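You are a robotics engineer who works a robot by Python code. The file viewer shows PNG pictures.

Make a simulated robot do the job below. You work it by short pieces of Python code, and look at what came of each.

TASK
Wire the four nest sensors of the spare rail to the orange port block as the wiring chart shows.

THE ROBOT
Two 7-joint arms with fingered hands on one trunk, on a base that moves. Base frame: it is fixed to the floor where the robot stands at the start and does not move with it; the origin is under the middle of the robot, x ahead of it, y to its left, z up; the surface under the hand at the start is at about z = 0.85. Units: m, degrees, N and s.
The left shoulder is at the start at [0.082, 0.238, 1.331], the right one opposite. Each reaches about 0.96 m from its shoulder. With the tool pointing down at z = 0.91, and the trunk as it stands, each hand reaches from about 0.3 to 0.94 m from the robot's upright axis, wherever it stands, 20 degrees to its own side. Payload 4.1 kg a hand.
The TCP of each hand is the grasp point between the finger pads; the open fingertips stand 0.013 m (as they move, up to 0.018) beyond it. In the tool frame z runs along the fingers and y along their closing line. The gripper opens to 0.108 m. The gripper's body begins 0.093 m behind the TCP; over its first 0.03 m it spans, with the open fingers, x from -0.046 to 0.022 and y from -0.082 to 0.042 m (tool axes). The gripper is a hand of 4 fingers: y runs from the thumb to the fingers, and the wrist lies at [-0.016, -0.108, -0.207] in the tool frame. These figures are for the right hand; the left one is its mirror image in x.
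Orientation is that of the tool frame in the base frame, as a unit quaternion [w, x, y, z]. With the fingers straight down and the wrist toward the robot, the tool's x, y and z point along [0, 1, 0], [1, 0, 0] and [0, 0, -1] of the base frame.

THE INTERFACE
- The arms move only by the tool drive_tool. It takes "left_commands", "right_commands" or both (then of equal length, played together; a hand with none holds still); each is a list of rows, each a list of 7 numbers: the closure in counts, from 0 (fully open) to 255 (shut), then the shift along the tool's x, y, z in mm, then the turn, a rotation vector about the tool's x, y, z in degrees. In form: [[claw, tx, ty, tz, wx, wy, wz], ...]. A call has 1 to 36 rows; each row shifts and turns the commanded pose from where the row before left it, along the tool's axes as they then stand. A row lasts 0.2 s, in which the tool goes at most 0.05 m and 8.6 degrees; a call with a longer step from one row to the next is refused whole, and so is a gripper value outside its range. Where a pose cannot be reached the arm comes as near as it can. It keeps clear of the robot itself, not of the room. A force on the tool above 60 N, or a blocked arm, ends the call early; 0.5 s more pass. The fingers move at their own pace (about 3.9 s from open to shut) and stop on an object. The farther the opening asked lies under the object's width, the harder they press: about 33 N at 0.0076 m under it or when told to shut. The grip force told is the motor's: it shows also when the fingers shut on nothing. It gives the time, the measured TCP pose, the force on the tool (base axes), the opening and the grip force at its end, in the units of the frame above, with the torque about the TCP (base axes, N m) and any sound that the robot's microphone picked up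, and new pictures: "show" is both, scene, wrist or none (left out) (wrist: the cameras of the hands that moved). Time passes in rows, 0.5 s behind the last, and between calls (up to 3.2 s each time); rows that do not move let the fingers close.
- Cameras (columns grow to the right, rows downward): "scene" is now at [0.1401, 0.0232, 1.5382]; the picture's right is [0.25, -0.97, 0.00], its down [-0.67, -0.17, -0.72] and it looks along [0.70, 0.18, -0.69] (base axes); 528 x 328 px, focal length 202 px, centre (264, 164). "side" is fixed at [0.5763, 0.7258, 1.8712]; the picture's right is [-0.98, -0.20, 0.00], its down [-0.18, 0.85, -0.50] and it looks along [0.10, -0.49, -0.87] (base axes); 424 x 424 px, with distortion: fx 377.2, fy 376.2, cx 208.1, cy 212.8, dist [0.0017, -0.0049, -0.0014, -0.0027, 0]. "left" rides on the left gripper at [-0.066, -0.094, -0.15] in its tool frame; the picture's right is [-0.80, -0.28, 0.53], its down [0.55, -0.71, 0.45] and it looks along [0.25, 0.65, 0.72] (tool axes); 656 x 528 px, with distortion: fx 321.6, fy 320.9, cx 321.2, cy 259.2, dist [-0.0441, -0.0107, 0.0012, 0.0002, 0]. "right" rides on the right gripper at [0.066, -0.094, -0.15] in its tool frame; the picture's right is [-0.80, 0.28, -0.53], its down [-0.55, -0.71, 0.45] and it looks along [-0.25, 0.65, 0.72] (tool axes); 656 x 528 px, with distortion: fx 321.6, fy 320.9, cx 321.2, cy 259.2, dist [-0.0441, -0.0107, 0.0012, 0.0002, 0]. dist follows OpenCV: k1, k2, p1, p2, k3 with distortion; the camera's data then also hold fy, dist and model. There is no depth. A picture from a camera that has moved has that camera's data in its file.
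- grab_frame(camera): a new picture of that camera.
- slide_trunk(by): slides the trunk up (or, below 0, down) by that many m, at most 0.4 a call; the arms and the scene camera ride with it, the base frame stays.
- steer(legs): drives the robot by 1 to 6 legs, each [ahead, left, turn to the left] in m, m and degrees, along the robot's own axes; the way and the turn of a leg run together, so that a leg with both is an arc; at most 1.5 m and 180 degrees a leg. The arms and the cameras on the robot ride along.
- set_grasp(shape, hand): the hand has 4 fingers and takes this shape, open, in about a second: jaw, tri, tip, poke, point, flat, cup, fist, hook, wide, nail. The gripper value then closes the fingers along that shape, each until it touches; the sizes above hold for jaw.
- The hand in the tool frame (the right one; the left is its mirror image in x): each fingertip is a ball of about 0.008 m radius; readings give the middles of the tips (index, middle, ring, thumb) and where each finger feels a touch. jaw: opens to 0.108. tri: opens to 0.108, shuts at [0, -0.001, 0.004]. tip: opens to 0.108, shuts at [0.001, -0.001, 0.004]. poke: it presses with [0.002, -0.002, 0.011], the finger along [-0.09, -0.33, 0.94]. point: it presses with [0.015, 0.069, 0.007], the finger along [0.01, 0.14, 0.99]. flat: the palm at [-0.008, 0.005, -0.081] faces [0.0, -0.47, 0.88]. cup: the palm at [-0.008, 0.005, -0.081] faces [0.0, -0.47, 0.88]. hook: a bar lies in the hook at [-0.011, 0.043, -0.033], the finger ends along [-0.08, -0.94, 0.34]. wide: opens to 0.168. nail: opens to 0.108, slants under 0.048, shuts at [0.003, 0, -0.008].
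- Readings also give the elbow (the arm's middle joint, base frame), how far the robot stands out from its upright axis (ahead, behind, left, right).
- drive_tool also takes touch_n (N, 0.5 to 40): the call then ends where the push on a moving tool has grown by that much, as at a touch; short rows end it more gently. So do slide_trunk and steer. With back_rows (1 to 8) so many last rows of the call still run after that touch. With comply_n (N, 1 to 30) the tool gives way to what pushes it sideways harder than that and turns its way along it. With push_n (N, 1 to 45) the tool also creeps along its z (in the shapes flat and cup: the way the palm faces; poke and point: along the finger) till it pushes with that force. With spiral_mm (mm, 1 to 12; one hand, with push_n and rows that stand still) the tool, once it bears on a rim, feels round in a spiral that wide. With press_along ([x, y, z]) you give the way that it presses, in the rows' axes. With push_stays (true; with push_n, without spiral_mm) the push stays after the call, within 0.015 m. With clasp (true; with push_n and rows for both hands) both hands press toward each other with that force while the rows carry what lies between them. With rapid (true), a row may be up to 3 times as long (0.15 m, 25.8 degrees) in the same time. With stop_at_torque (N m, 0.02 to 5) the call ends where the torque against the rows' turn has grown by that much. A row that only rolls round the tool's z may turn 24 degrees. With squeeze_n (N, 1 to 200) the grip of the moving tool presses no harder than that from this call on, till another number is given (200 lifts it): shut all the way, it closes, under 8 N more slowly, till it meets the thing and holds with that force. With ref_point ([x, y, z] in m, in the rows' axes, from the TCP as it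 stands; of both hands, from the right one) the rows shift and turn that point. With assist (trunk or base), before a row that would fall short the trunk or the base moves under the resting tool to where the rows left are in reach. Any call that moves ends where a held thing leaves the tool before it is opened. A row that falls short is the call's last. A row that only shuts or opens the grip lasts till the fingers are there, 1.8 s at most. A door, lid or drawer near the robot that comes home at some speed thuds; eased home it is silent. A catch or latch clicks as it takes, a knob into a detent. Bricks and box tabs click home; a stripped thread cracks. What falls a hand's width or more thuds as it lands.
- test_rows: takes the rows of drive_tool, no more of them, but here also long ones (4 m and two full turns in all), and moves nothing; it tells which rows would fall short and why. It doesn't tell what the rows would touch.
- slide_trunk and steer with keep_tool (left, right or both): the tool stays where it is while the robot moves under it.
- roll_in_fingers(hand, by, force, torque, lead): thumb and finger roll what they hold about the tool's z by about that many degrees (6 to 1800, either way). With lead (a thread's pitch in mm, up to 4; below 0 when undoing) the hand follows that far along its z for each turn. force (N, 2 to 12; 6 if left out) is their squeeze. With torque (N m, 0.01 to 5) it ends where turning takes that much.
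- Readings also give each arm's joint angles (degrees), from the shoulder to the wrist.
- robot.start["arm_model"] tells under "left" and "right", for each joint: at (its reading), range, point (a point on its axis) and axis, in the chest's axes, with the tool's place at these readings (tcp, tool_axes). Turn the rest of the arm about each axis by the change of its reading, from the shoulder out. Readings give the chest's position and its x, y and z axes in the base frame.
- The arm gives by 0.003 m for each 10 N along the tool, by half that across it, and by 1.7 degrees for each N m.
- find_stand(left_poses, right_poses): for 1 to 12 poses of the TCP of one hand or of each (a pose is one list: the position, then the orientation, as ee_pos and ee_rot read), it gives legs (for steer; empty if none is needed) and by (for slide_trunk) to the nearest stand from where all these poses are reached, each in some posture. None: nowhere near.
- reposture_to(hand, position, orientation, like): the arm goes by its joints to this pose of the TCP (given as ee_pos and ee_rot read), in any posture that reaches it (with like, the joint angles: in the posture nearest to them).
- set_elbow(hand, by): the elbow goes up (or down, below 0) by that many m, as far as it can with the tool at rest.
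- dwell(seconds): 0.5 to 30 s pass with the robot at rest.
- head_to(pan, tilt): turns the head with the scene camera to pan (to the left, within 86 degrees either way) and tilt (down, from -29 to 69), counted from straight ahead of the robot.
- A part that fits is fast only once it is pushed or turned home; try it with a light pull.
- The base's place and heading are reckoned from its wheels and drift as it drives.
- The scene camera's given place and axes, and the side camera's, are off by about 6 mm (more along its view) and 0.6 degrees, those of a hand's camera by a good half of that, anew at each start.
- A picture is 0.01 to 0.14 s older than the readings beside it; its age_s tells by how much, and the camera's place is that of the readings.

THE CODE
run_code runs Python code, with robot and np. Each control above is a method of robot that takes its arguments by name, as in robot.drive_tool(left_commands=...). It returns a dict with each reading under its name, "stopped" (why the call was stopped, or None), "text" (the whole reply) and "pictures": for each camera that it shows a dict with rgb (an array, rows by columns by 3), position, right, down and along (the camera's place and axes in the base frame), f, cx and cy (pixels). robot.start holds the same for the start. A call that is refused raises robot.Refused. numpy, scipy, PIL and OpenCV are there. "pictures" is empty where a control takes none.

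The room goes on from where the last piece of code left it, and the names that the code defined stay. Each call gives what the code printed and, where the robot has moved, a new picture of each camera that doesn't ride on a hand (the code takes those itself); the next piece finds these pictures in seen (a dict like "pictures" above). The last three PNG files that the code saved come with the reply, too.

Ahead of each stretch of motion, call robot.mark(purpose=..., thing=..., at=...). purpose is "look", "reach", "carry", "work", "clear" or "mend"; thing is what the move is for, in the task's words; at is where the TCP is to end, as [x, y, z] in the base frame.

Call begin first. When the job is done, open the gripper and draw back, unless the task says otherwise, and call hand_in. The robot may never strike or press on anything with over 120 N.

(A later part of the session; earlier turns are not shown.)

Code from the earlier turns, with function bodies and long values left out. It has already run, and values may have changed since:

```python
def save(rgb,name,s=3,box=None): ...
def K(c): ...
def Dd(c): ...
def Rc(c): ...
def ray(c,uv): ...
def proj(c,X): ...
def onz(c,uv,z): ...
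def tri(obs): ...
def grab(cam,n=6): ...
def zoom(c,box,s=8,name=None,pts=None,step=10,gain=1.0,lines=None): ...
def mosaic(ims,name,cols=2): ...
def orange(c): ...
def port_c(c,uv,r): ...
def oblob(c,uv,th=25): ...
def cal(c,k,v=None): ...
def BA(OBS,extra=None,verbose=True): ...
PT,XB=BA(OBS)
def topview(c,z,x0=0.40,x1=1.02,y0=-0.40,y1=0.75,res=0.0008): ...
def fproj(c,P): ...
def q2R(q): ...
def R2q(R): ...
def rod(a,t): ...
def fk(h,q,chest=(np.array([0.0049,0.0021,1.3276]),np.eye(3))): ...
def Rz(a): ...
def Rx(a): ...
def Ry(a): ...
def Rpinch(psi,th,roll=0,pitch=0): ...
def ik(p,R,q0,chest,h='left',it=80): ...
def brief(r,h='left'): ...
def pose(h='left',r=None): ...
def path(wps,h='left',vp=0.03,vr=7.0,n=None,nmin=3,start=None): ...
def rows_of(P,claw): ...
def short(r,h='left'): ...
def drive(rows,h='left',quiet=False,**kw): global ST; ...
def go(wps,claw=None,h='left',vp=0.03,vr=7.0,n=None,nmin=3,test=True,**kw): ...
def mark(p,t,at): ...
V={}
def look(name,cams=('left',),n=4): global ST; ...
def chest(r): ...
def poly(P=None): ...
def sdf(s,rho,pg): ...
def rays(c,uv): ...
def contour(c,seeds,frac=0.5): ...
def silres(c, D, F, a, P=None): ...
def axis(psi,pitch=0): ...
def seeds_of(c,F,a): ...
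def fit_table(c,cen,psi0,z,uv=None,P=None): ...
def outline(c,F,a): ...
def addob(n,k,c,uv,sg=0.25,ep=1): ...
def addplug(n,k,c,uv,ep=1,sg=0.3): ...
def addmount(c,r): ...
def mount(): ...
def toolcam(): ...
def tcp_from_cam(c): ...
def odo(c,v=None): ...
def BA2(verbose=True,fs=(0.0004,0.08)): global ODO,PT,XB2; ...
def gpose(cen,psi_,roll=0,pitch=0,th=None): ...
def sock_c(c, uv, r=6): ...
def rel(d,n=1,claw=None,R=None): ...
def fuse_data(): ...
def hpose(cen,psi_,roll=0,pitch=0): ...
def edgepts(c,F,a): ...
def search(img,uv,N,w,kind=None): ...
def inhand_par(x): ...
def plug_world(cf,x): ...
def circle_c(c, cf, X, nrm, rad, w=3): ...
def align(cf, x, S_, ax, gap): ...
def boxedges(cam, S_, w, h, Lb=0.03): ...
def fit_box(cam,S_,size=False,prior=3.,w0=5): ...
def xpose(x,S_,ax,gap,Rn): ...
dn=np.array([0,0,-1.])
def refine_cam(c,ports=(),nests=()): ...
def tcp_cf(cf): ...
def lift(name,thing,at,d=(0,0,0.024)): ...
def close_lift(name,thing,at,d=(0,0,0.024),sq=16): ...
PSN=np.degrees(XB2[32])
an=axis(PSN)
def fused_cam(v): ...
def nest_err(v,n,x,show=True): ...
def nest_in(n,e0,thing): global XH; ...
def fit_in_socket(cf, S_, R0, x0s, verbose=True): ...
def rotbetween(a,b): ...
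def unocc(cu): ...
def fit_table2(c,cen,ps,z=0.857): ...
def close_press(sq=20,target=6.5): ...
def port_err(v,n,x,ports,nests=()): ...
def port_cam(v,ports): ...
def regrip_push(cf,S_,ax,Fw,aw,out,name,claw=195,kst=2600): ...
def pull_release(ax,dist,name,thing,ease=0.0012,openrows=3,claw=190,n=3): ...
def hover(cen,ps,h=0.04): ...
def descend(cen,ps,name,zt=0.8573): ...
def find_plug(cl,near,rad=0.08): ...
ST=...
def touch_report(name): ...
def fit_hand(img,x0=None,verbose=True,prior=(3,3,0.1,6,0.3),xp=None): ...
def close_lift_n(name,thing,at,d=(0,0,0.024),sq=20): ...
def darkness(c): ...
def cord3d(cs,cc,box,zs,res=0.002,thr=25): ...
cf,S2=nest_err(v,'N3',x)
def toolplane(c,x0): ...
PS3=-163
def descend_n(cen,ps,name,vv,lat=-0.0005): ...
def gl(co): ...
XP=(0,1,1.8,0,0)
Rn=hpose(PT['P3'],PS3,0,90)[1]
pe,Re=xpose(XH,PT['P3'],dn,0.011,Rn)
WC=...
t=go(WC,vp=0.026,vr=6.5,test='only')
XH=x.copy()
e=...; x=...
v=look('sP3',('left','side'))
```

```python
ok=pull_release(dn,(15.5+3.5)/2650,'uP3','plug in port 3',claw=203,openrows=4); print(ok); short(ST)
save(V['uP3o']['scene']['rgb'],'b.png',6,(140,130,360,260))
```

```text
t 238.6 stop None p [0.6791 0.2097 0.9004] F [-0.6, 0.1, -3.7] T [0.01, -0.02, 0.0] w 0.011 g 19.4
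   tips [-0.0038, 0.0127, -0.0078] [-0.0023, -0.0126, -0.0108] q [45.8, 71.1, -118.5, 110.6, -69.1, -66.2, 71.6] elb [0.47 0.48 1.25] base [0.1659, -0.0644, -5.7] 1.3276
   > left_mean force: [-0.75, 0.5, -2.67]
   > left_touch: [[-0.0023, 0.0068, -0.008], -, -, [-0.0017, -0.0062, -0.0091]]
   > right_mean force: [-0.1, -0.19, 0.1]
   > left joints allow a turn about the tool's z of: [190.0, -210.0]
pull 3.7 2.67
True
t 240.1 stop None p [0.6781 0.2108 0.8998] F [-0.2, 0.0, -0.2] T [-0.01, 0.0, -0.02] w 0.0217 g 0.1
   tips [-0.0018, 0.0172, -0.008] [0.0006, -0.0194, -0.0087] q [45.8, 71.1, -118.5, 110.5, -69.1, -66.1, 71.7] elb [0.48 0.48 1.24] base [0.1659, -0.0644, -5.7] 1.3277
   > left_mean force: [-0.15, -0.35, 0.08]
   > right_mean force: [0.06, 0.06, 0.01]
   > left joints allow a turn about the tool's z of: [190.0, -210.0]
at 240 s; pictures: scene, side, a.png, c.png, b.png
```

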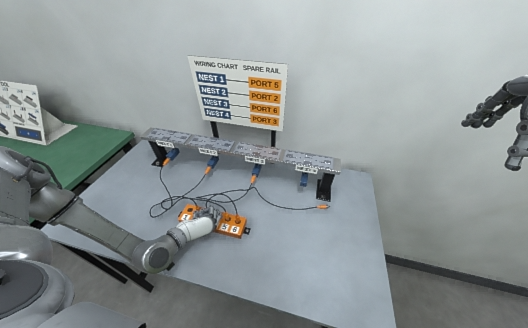

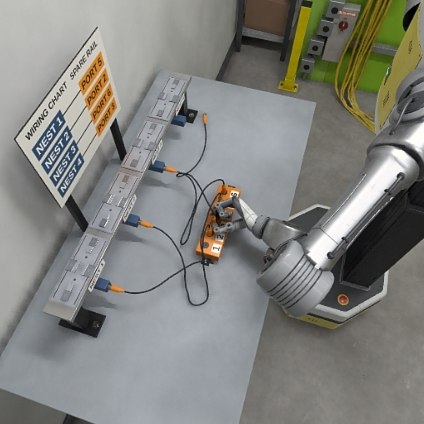

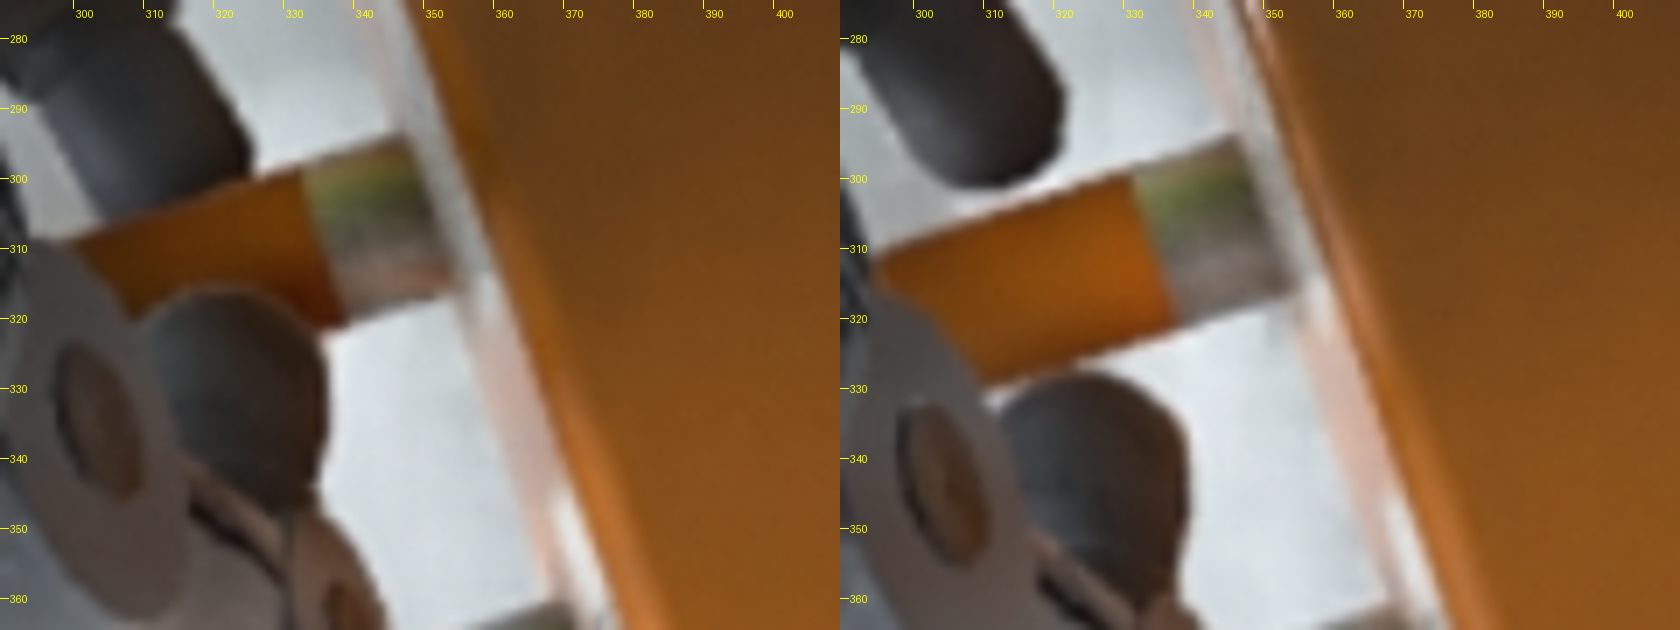

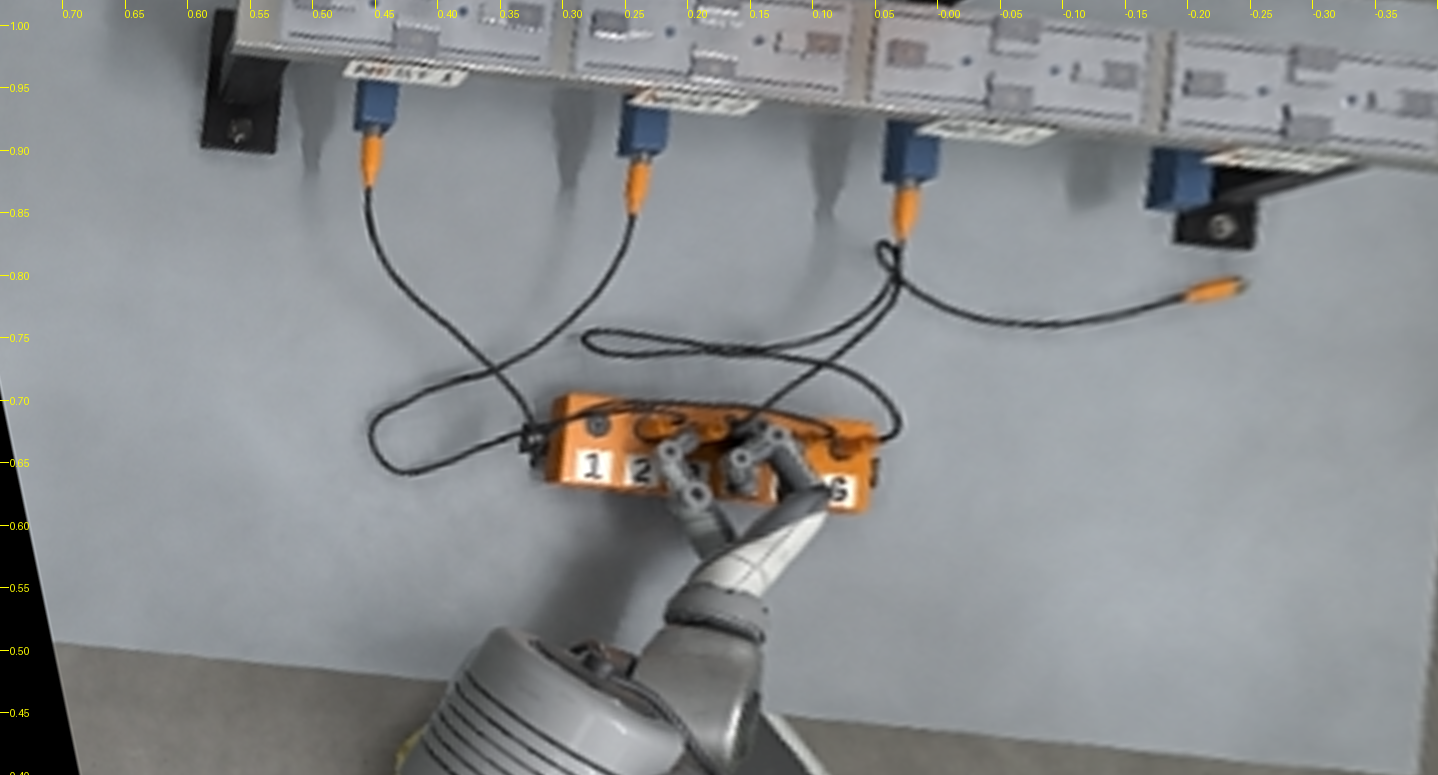

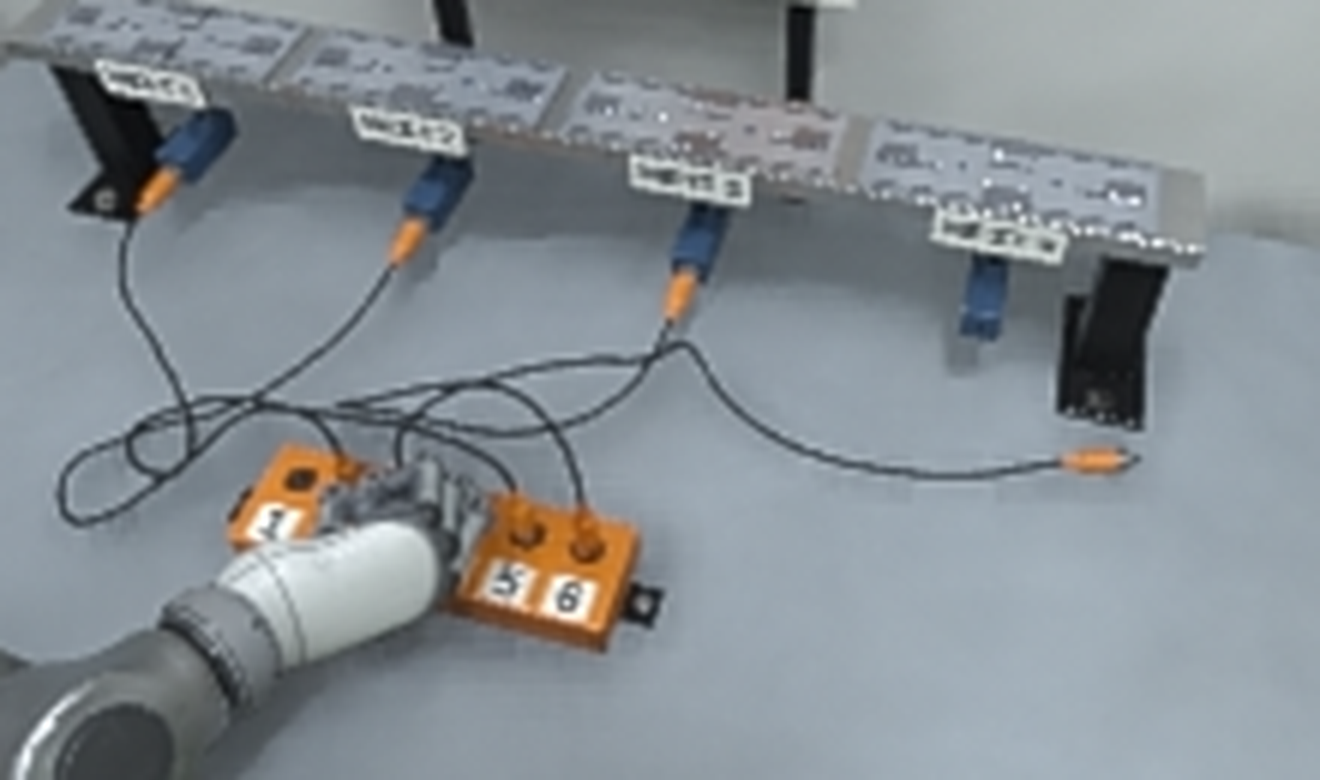

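```python
v=V['uP3o']; cs=cal(odo(v['side']),'side'); cc=cal(v['scene'],'scene'); rs=[]
for c_ in (cs,cc):
    b=find_plug(c_,(0.789,-0.222),0.03); o=fit_table(c_,b[2],-80,0.857,b[1]); print(o[0].round(4),round(o[1],1)); rs.append(o[:2])
cen=np.mean([o[0] for o in rs],0)+[0.0005,0.004,0]; ps=np.mean([o[1] for o in rs]); print(cen,ps)
p0,R0=pose()
W=[(p0+0.03*axis(PS3)+[0,0,0.008],R0),(p0+0.07*axis(PS3+8)+[0,0,0.025],R0),hpose([0.585,0.05,0.94],-152,0,60),hpose([0.63,-0.12,0.935],-122,0,22),hpose([0.72,-0.215,0.915],-92,0,2),hover(cen,ps,0.04)]
t2=go(W,203,test='only',vp=0.036,vr=7.5); okk='every row' in t2['text']
for roll in (20,30):
    pn,Rn=hpose(PT['N4']-0.04*an,PSN,roll)
    P=[pose()]+W+[hpose(cen,ps),hpose(cen+[0,0,0.03],ps),hpose([0.772,-0.175,0.91],-40,roll*0.6),(pn,Rn),(pn+0.028*an,Rn)]
    t=robot.test_rows(left_commands=rows_of(P,203)); print(roll,t['text'][:300])
if okk and 'every row' in t['text']:
    mark('reach','plug for nest 4 sensor',hpose(cen,ps)[0])
    r=go(W,203,test=False,vp=0.036,vr=7.5)
    v=look('hC1',('left','side')); addmount(v['left'],ST)
    cf=fused_cam(v)
    c2,ps2,e_,n_=fit_table2(cf,cen,ps); c2,ps2,e_,n_=fit_table2(cf,c2,ps2); print(c2,ps2,e_,n_)
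    a_=axis(ps2); u0,v0=np.round(proj(cf,c2)[0]).astype(int)
    zoom(cf,(u0-70,v0-100,u0+70,v0+50),6,'a.png',gain=1.3,lines=outline(cf,c2+0.0105*a_,a_))
    topview(cal(odo(v['side']),'side'),0.854).save('c.png')
```

```text
[ 0.7886 -0.2205  0.857 ] -80.7
[ 0.7876 -0.2197  0.857 ] -75.7
[ 0.7886 -0.2161  0.857 ] -78.19854029052637
test: every row is in reach
left fingertips at the last pose, as now bent (base frame): [[0.79, -0.213, 0.901], [0.762, -0.191, 0.941], [0.753, -0.174, 0.939], [0.754, -0.22, 0.9]] 22
20 every row is in reach
left fingertips at the last pose, as now bent (base frame): [[0.826, -0.109, 0.917], [0.798, -0.114, 0.962], [0.779, -0.118, 0.962], [0.822, -0.144, 0.929]]
30 every row is in reach
left fingertips at the last pose, as now bent (base frame): [[0.826, -0.11, 0.913], [0.798, -0.107, 0.959], [0.779, -0.111, 0.961], [0.822, -0.142, 0.931]]
t 245.5 stop None p [ 0.7721 -0.2207  0.8901] F [0.0, -0.2, -0.7] T [0.02, -0.02, 0.01] w 0.0222 g 0.1
   tips [-0.0023, 0.019, -0.0084] [0.0006, -0.0194, -0.0087] q [41.0, 13.0, -69.0, 91.6, 0.5, -78.5, 109.2] elb [0.53 0.16 1.05] base [0.1659, -0.0644, -5.7] 1.3284
   > left joints allow a turn about the tool's z of: [320.0, -80.0]
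[ 0.7886 -0.2159  0.857 ] -77.08091879063514 0.1999910385907775 90
at 246 s; pictures: scene, side, a.png, c.png
```

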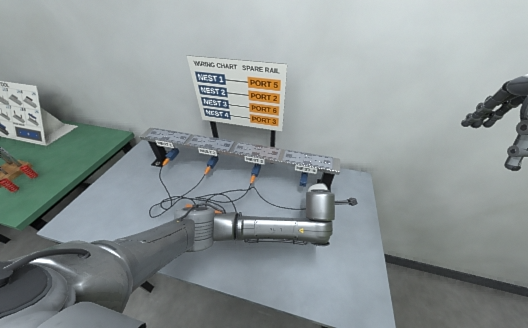

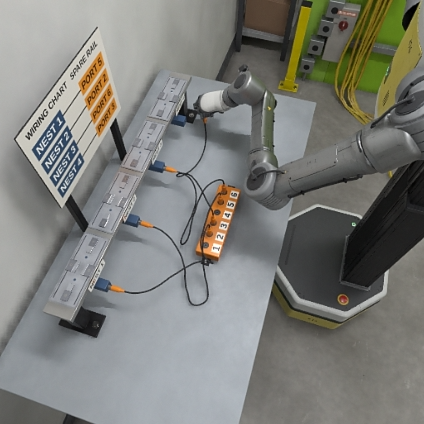

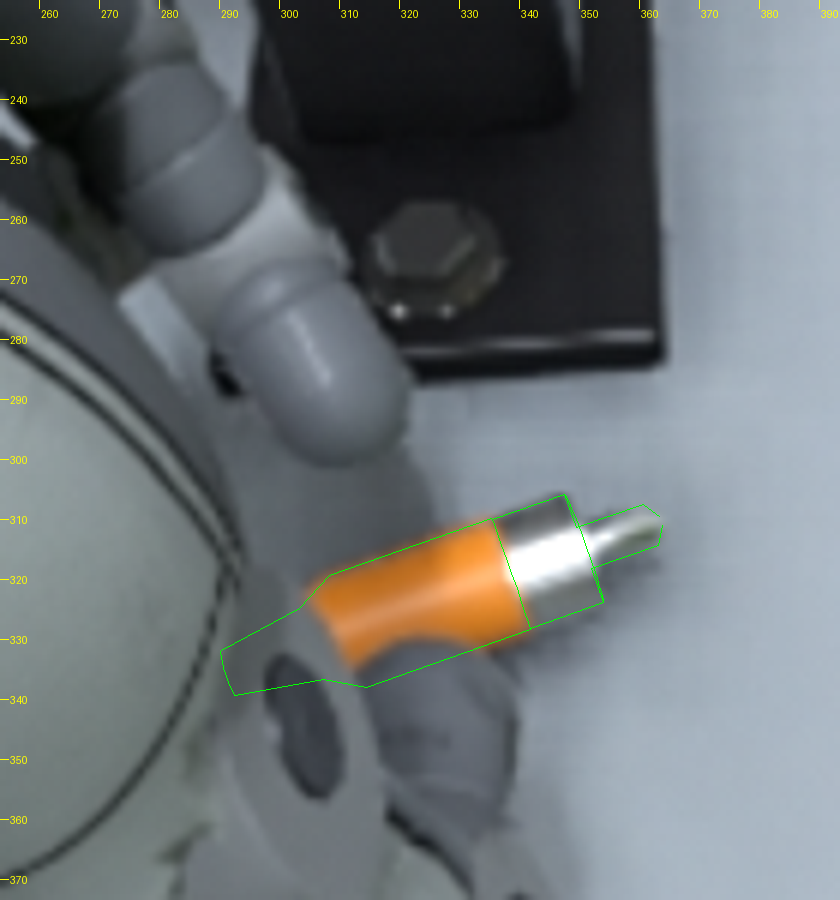

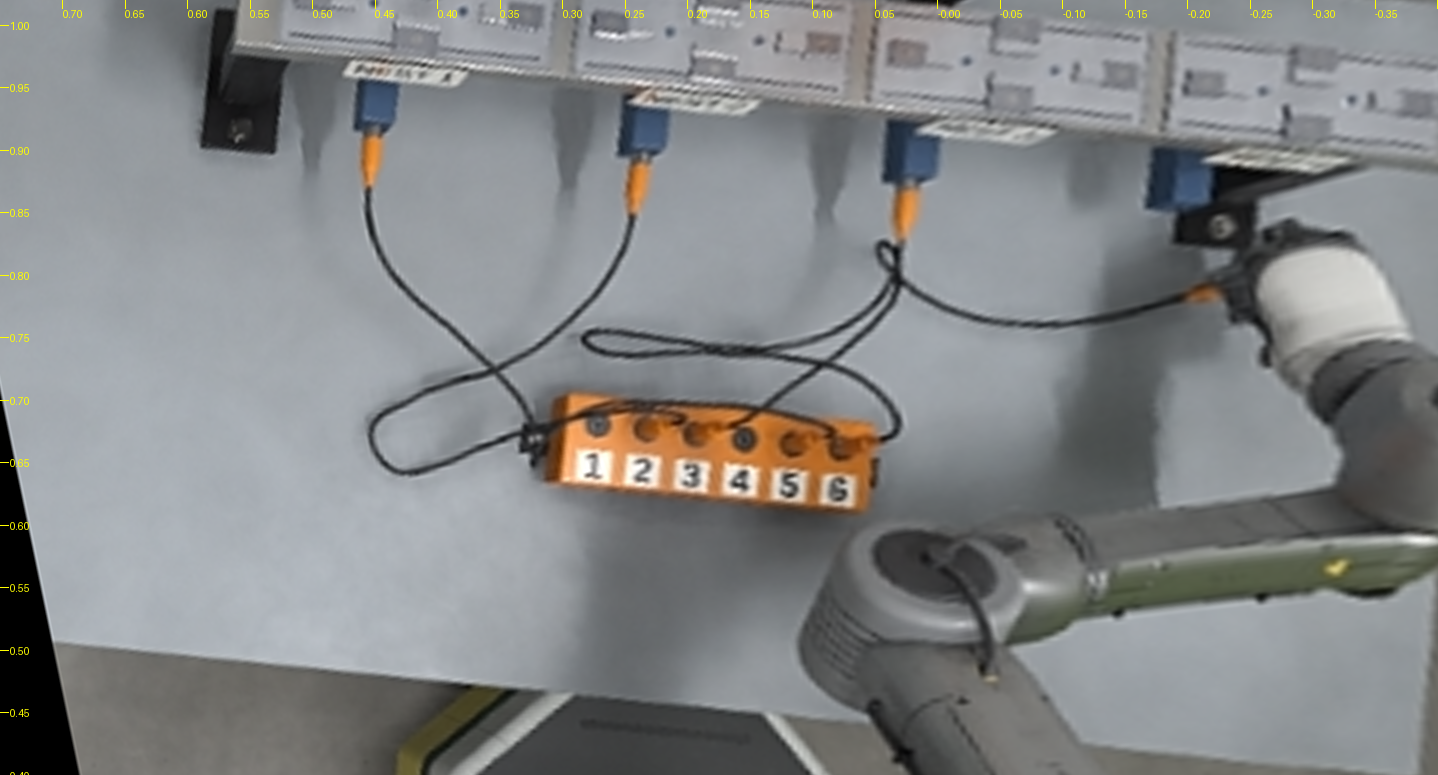

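```python
post=onz(cf,(325,246),0.856); edge=onz(cf,(330,287),0.85); print(post,edge,onz(cf,(324,263),0.862))
assert post[0]>0.858 and edge[0]>0.819
o,im=descend_n(c2,ps2,'tC1',V['hC1'],lat=-0.0008); im.save('a.png')
zoom(V['tC1']['left'],(230,170,400,400),4,'b.png',gain=1.5,step=20)
```

```text
[ 0.8626 -0.2199  0.856 ] [ 0.8242 -0.2207  0.85  ] [ 0.8392 -0.2191  0.862 ]
t 248.7 stop stopped in row 7 (left hand): the force on the tool changed by as much as was asked; the commanded pose now lies on the row's line, as far along as the tool got p [ 0.7897 -0.2138  0.8503] F [-0.1, -0.6, 1.2] T [0.0, 0.02, -0.01] w 0.0224 g 0.1
   tips [-0.0023, 0.019, -0.0084] [0.0006, -0.0194, -0.0087] q [40.5, 12.1, -70.1, 83.8, -0.5, -71.8, 110.7] elb [0.53 0.16 1.05] base [0.1659, -0.0644, -5.7] 1.3284
   > left_touch: [-, -, -, [0.0051, -0.0132, -0.0004]]
   > left joints allow a turn about the tool's z of: [170.0, -80.0]
   > stopped in row 7 (left hand): the force on the tool changed by as much as was asked; the commanded pose now lies on the row's line, as far along as the tool got
tcp [ 0.7899 -0.2146  0.8504] ball z [np.float64(0.8594), np.float64(0.8579)] up 1.4457802546545828 plug off (along,left mm, yaw) [-0.1883 -0.6152  0.7749]
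at 249 s; pictures: scene, side, a.png, b.png
```

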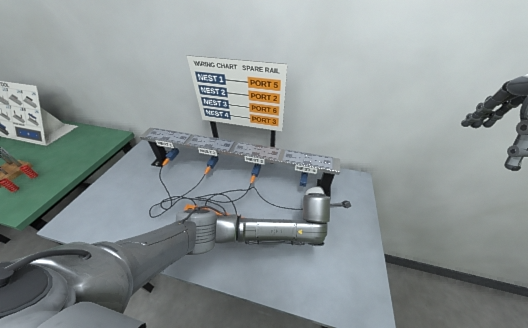

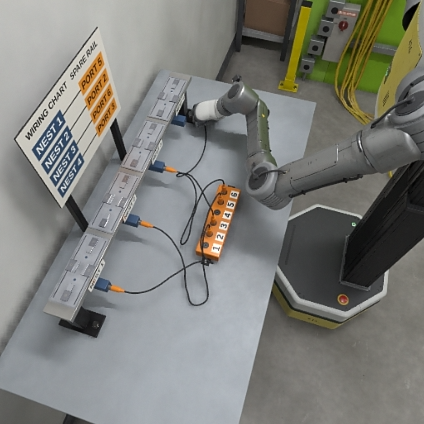

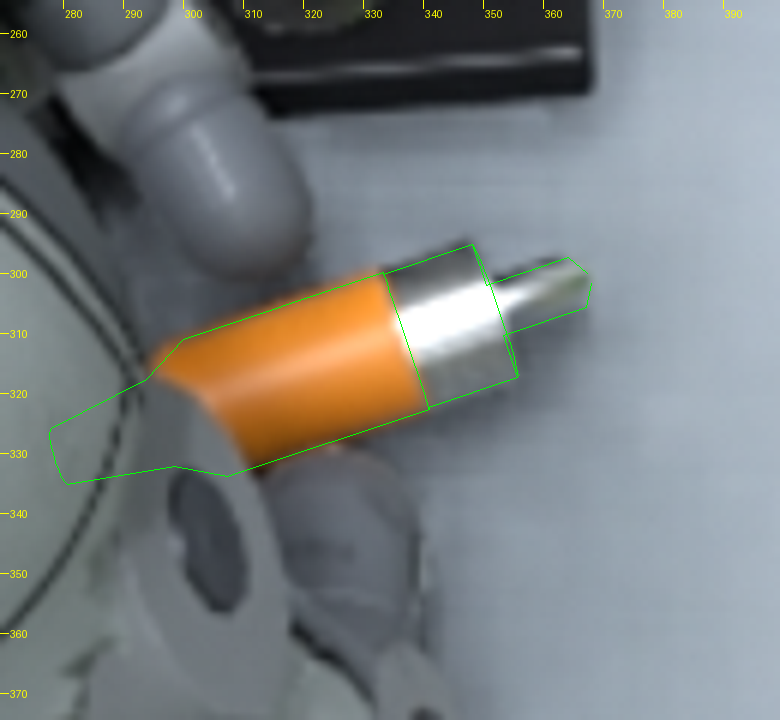

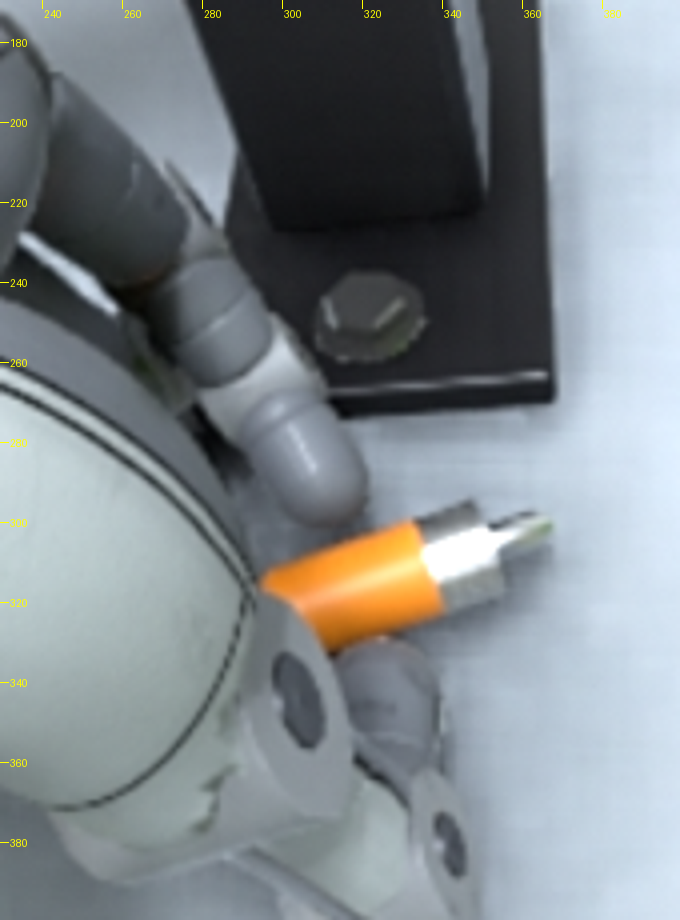

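```python
x=close_lift_n('lC1','plug for nest 4 sensor',hpose(PT['N4']-0.04*an,PSN,30)[0],d=(-0.006,0.003,0.024))
```

```text
t 250.4 stop None p [ 0.7905 -0.2168  0.8513] F [0.6, 0.0, -0.1] T [-0.01, -0.05, -0.01] w 0.0097 g 20.1
   tips [-0.0043, 0.011, -0.0081] [-0.0023, -0.012, -0.0097] q [40.5, 12.0, -70.1, 83.7, -0.6, -71.8, 110.7] elb [0.53 0.16 1.05] base [0.1659, -0.0644, -5.7] 1.3283
   > left_mean force: [0.22, -0.11, 0.66]
   > left_touch: [[-0.0023, 0.0074, -0.0082], -, -, [-0.0023, -0.0066, -0.0091]]
   > right_mean force: [-0.05, 0.03, 0.11]
   > left joints allow a turn about the tool's z of: [170.0, -80.0]
t 251.7 stop None p [ 0.7831 -0.2125  0.8807] F [0.3, 0.5, -0.5] T [0.0, -0.01, -0.01] w 0.009 g 19.7
   tips [-0.0043, 0.011, -0.0081] [-0.0023, -0.012, -0.0097] q [40.7, 13.2, -68.4, 89.3, 0.4, -76.4, 108.9] elb [0.53 0.17 1.05] base [0.1659, -0.0644, -5.7] 1.3283
   > left_touch: [[-0.0018, 0.0072, -0.0071], -, -, [-0.0022, -0.0064, -0.0086]]
   > left joints allow a turn about the tool's z of: [320.0, -80.0]
in hand (along,left,up mm; yaw,pitch deg) [ 0.04  0.09  1.81 -0.11 -0.06] score 25.0
at 252 s; pictures: scene, side, a.png
```

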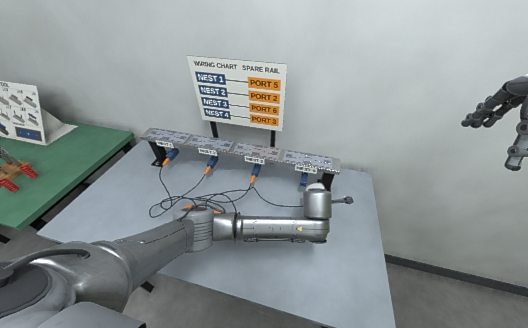

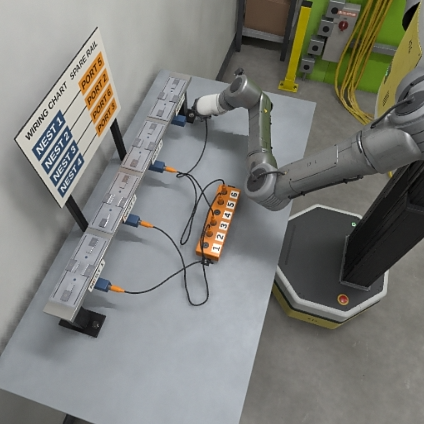

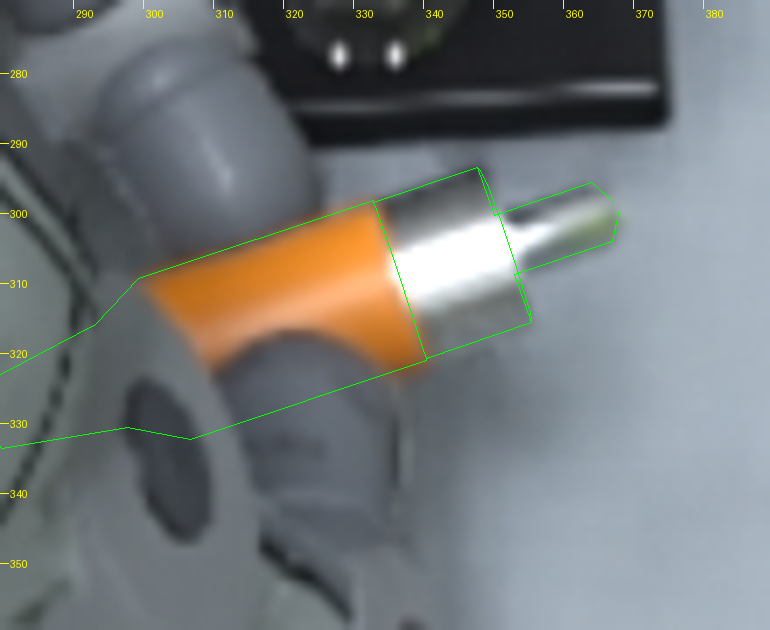

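```python
XP=(0,0.3,1.5,0,0)
x,im=fit_hand(V['lC1']['left']['rgb'],xp=XP); XH=x.copy()
Rn=hpose(PT['N4'],PSN,28)[1]; pe,Re=xpose(XH,PT['N4']+[0,0.002,0],an,0.011,Rn)
W=[hpose([0.772,-0.172,0.908],-42,14),(pe-0.010*an+[0,-0.004,0],Re),(pe,Re)]
t=go(W,vp=0.02,vr=6.5,test='only')
if 'every row' in t['text']:
    r=go(W,vp=0.02,vr=6.5,test=False)
    v=look('pN4',('left','side')); addmount(v['left'],ST)
    x,im=fit_hand(v['left']['rgb'],xp=XP,prior=(3,3,0.1,6,1)); im.save('a.png')
    if r['stopped'] is None: cf,S2=nest_err(v,'N4',x)
    v2=look('p2N4',('side',),n=12); cs=cal(odo(v2['side']),'side')
    o=fit_box(cs,PT['N4'],prior=0.01,w0=2); print(o[1],o[3]); Ss=o[0]
    Fw,aw=plug_world(cf,x); S3=fit_box(cf,PT['N4'],prior=10)[0]
    u0,v0=np.round(proj(cs,PT['N4'])[0]).astype(int); bx=(u0-10,v0-10,u0+14,v0+10)
    mosaic([zoom(cs,bx,26,gain=1.3,lines=outline(cs,Fw-S2+Ss,aw),pts=np.r_[o[4],fproj(cs,Ss)]),zoom(cs,bx,26,gain=1.3,lines=outline(cs,Fw-S3+Ss,aw)),zoom(cs,bx,26,gain=1.3),zoom(cf,(0,0,656,528),1,step=100)],'c.png')
```

```text
in hand (along,left,up mm; yaw,pitch deg) [ 0.04  0.24  1.51  0.05 -0.06] score 24.4
test: every row is in reach
left fingertips at the last pose, as now bent (base frame): [[0.797, -0.113, 0.915], [0.767, -0.101, 0.963], [0.747, -0.102, 0.965], [0.794, -0.133, 0.927]] 15
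t 255.2 stop None p [ 0.7983 -0.1275  0.9145] F [-0.4, -0.1, 0.6] T [-0.02, 0.02, 0.0] w 0.0095 g 19.5
   tips [-0.0043, 0.011, -0.0081] [-0.0023, -0.012, -0.0097] q [32.8, -1.2, -38.7, 88.2, -0.1, -109.4, 149.1] elb [0.48 0.09 1.02] base [0.1659, -0.0644, -5.7] 1.3289
   > left_touch: [[-0.0012, 0.0072, -0.0068], -, -, [-0.0028, -0.0077, -0.009]]
   > left joints allow a turn about the tool's z of: [360.0, -20.0]
in hand (along,left,up mm; yaw,pitch deg) [-0.06  0.07  1.5   0.43 -0.38] score 19.0
box prior 0.01 shift [0.6757 1.5348 0.1828] depth 0.0 res 0.9 tip err [-10.658    0.1847   0.3852]
box prior 10 shift [0.6819 1.5341 0.1361] depth 0.05 res 0.89 tip err [-10.6643   0.1847   0.4319]
axis [0.9999 0.0133 0.0067]
[ 0.4172 -1.0053  1.0279 12.77   13.    ] 0.09319714708250798
at 255 s; pictures: scene, side, a.png, b.png, c.png
```

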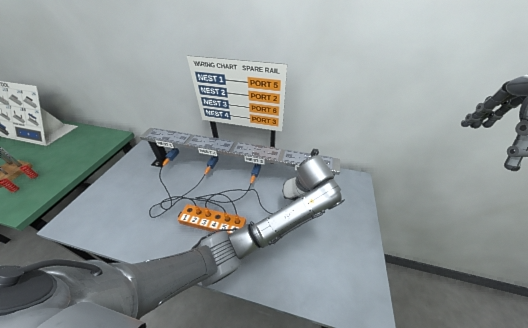

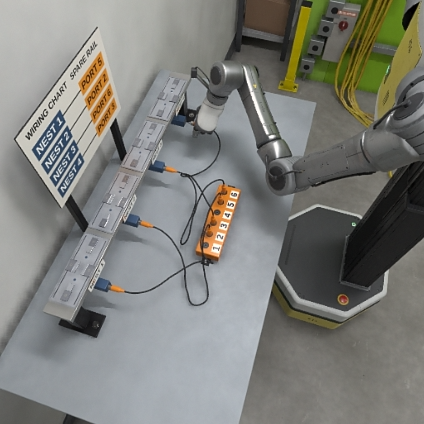

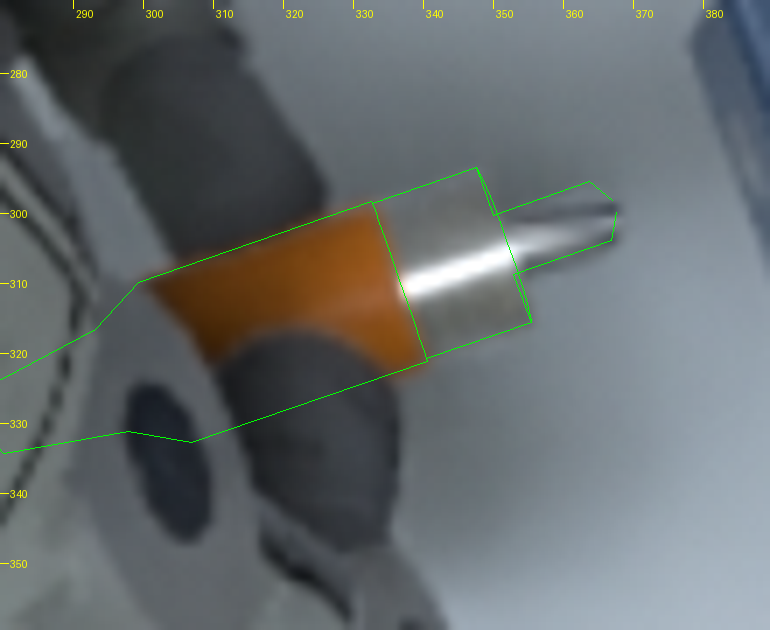

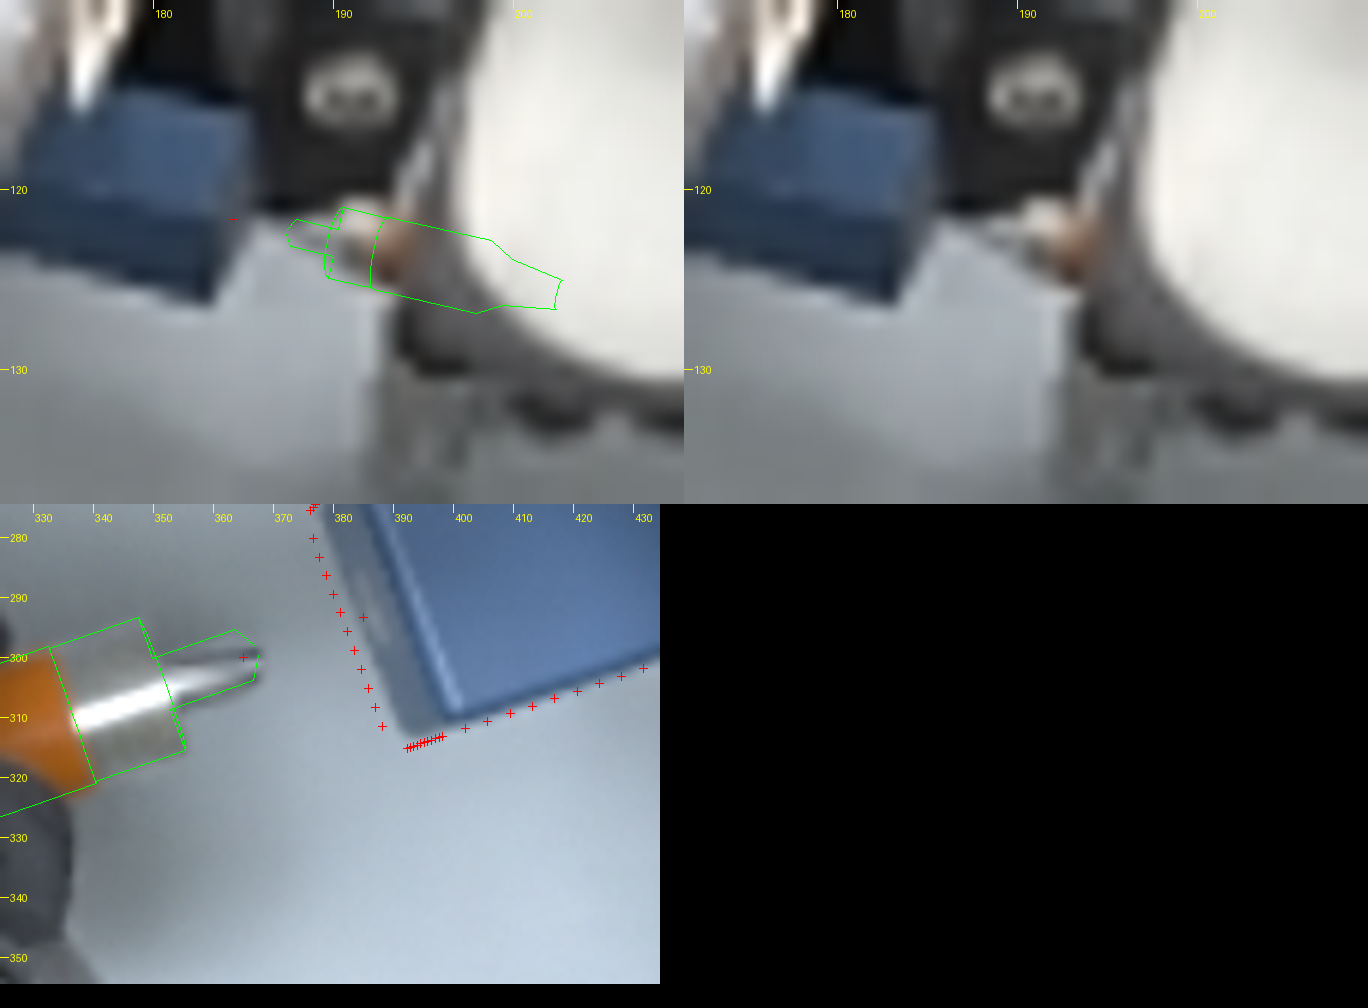

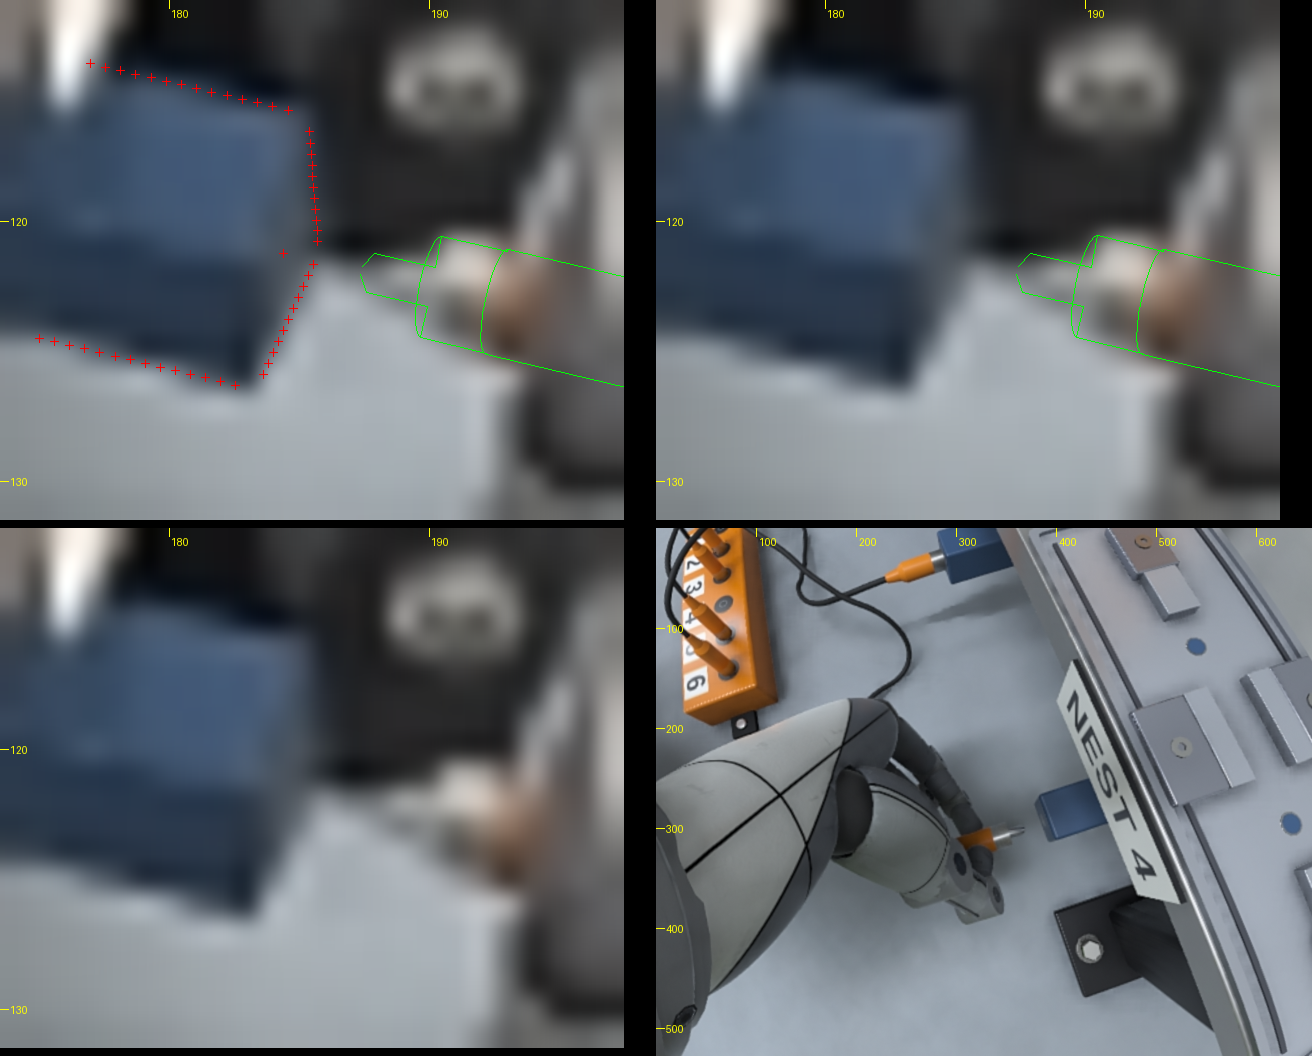

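```python
PT['N4']=PT['N4']+np.array([0.002,0.003,0.001])
v=V['pN4']; cf,S2=nest_err(v,'N4',x)
zoom(cf,(320,255,440,335),9,'a.png',gain=1.5,pts=np.r_[fit_box(cf,PT['N4'],prior=10)[4],fproj(cf,[S2-k*0.005*an for k in range(9)])])
```

```text
box prior 0.01 shift [ 0.0468 -1.1911 -0.0629] depth -0.0 res 0.23 tip err [-11.9949  -0.2248  -0.3691]
box prior 10 shift [-0.2609 -1.2671  1.9982] depth -2.08 res 0.1 tip err [-11.6964  -0.1185  -2.4302]
axis [0.9999 0.0133 0.0067]
at 255 s; pictures: b.png, a.png
```

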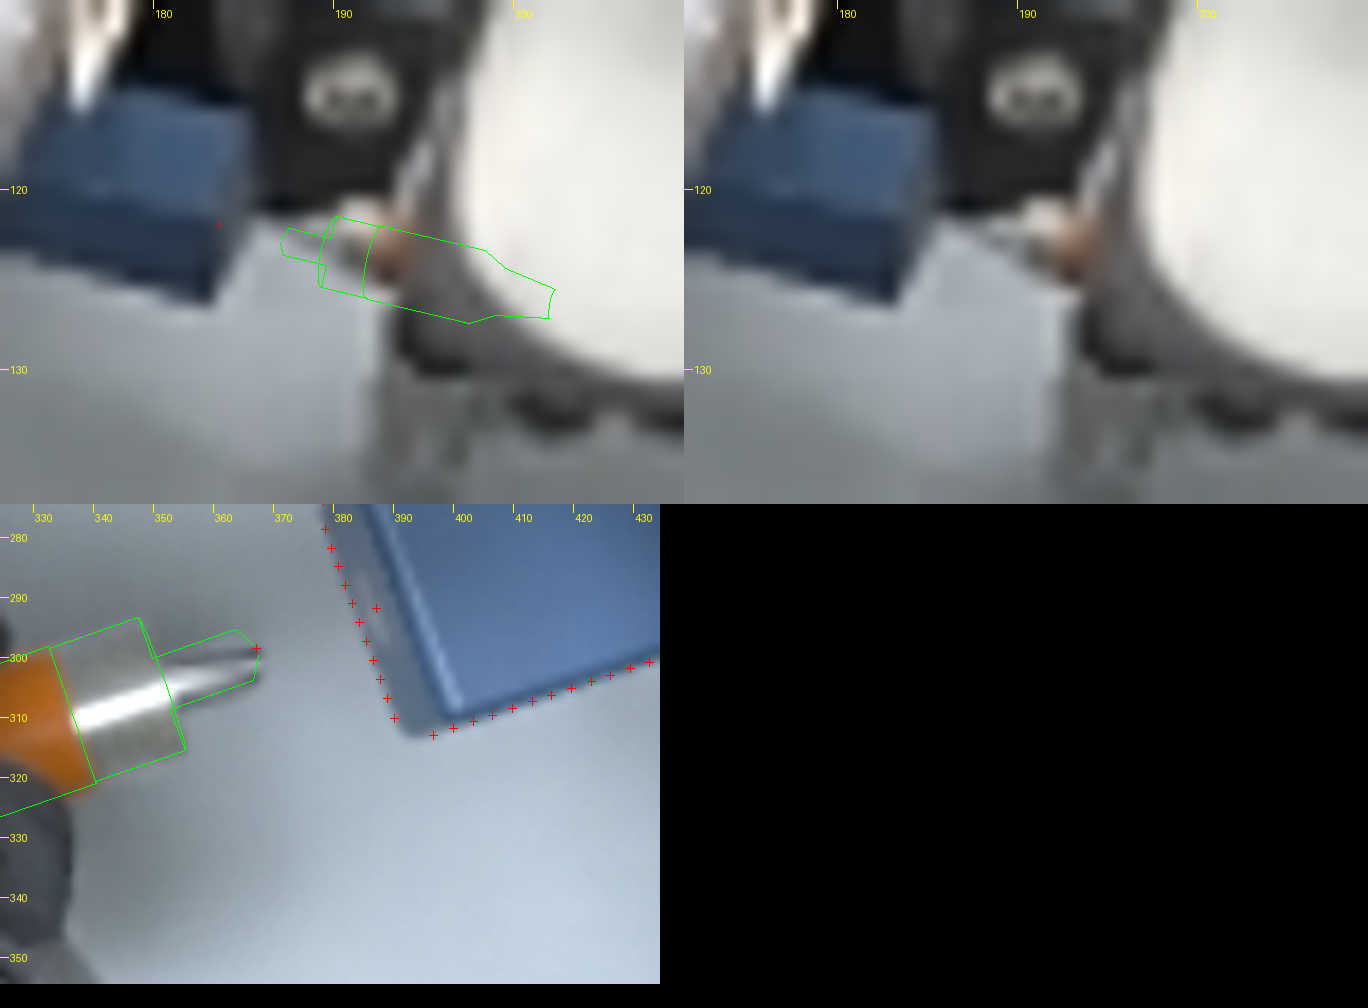

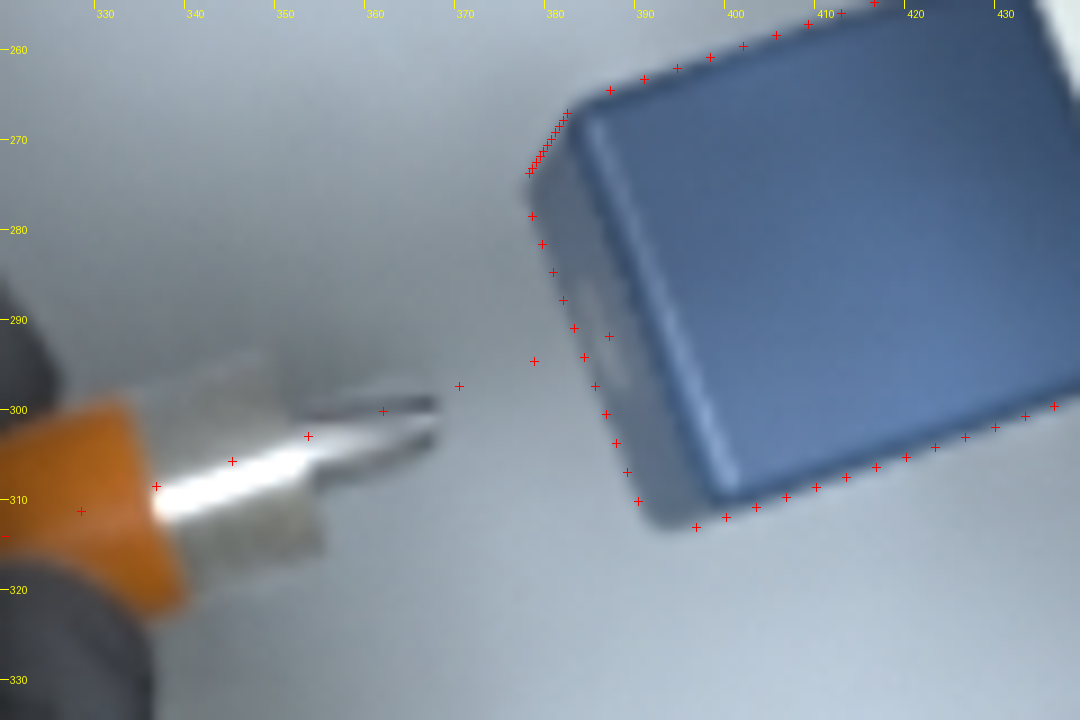

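```python
XH=np.array([0,-0.45,1.5,-0.5,0.])
PT['N4']=PT['N4']+np.array([0,-0.001,-0.0006])
r=drive(rel(Rz(PSN)@np.array([8.8,1.15,1.1])/1000,3),quiet=True)
v=look('qN4',('left','side')); addmount(v['left'],ST)
cf,S2=nest_err(v,'N4',XH); Fw,aw=plug_world(cf,XH); o=fit_box(cf,PT['N4'],prior=10); S3=o[0]
e=Rz(PSN).T@(Fw+0.0184*aw-(S2+S3)/2)*1000; print('e',e,o[3])
zoom(cf,(300,255,420,335),9,'c.png',gain=1.5,pts=np.r_[o[4],fproj(cf,[S2-k*0.005*an for k in range(9)])])
if o[3]<0.3 and np.hypot(e[1],e[2])<2:
    mark('work','plug for nest 4 sensor',pose()[0]+(0.0095-e[0]/1000)*an)
    r=drive(rel(Rz(PSN)@np.array([0.7,-e[1],-0.7*e[2]])/1000,1)+rel((-e[0]+8.0)/1000*an,9),touch_n=5)
    v=look('iN4',('left','side')); zoom(v['left'],(300,270,410,350),10,'a.png',gain=1.6)
```

```text
box prior 0.01 shift [-0.0864 -0.9938 -0.0623] depth -0.0 res 0.26 tip err [-4.0746  1.1473  0.596 ]
box prior 10 shift [-0.2102 -1.0096  2.152 ] depth -2.21 res 0.17 tip err [-3.953   1.1754 -1.6183]
axis [ 0.9999 -0.0045  0.0094]
e [-4.0138  1.1613 -0.5112] 0.1720251901963257
t 258.6 stop stopped in row 9 (left hand): the force on the tool changed by as much as was asked; the commanded pose now lies on the row's line, as far along as the tool got p [ 0.813  -0.1287  0.9148] F [0.1, 0.7, -0.4] T [0.0, 0.0, 0.0] w 0.0095 g 20.3
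   tips [-0.0043, 0.011, -0.0081] [-0.0023, -0.012, -0.0097] q [34.6, -1.4, -37.7, 85.3, 0.5, -108.0, 148.5] elb [0.49 0.09 1.03] base [0.1659, -0.0644, -5.7] 1.3289
   > left_touch: [[-0.0015, 0.0067, -0.0068], -, -, [-0.0007, -0.0071, -0.0094]]
   > left joints allow a turn about the tool's z of: [360.0, -30.0]
   > stopped in row 9 (left hand): the force on the tool changed by as much as was asked; the commanded pose now lies on the row's line, as far along as the tool got
at 259 s; pictures: scene, side, b.png, c.png, a.png
```

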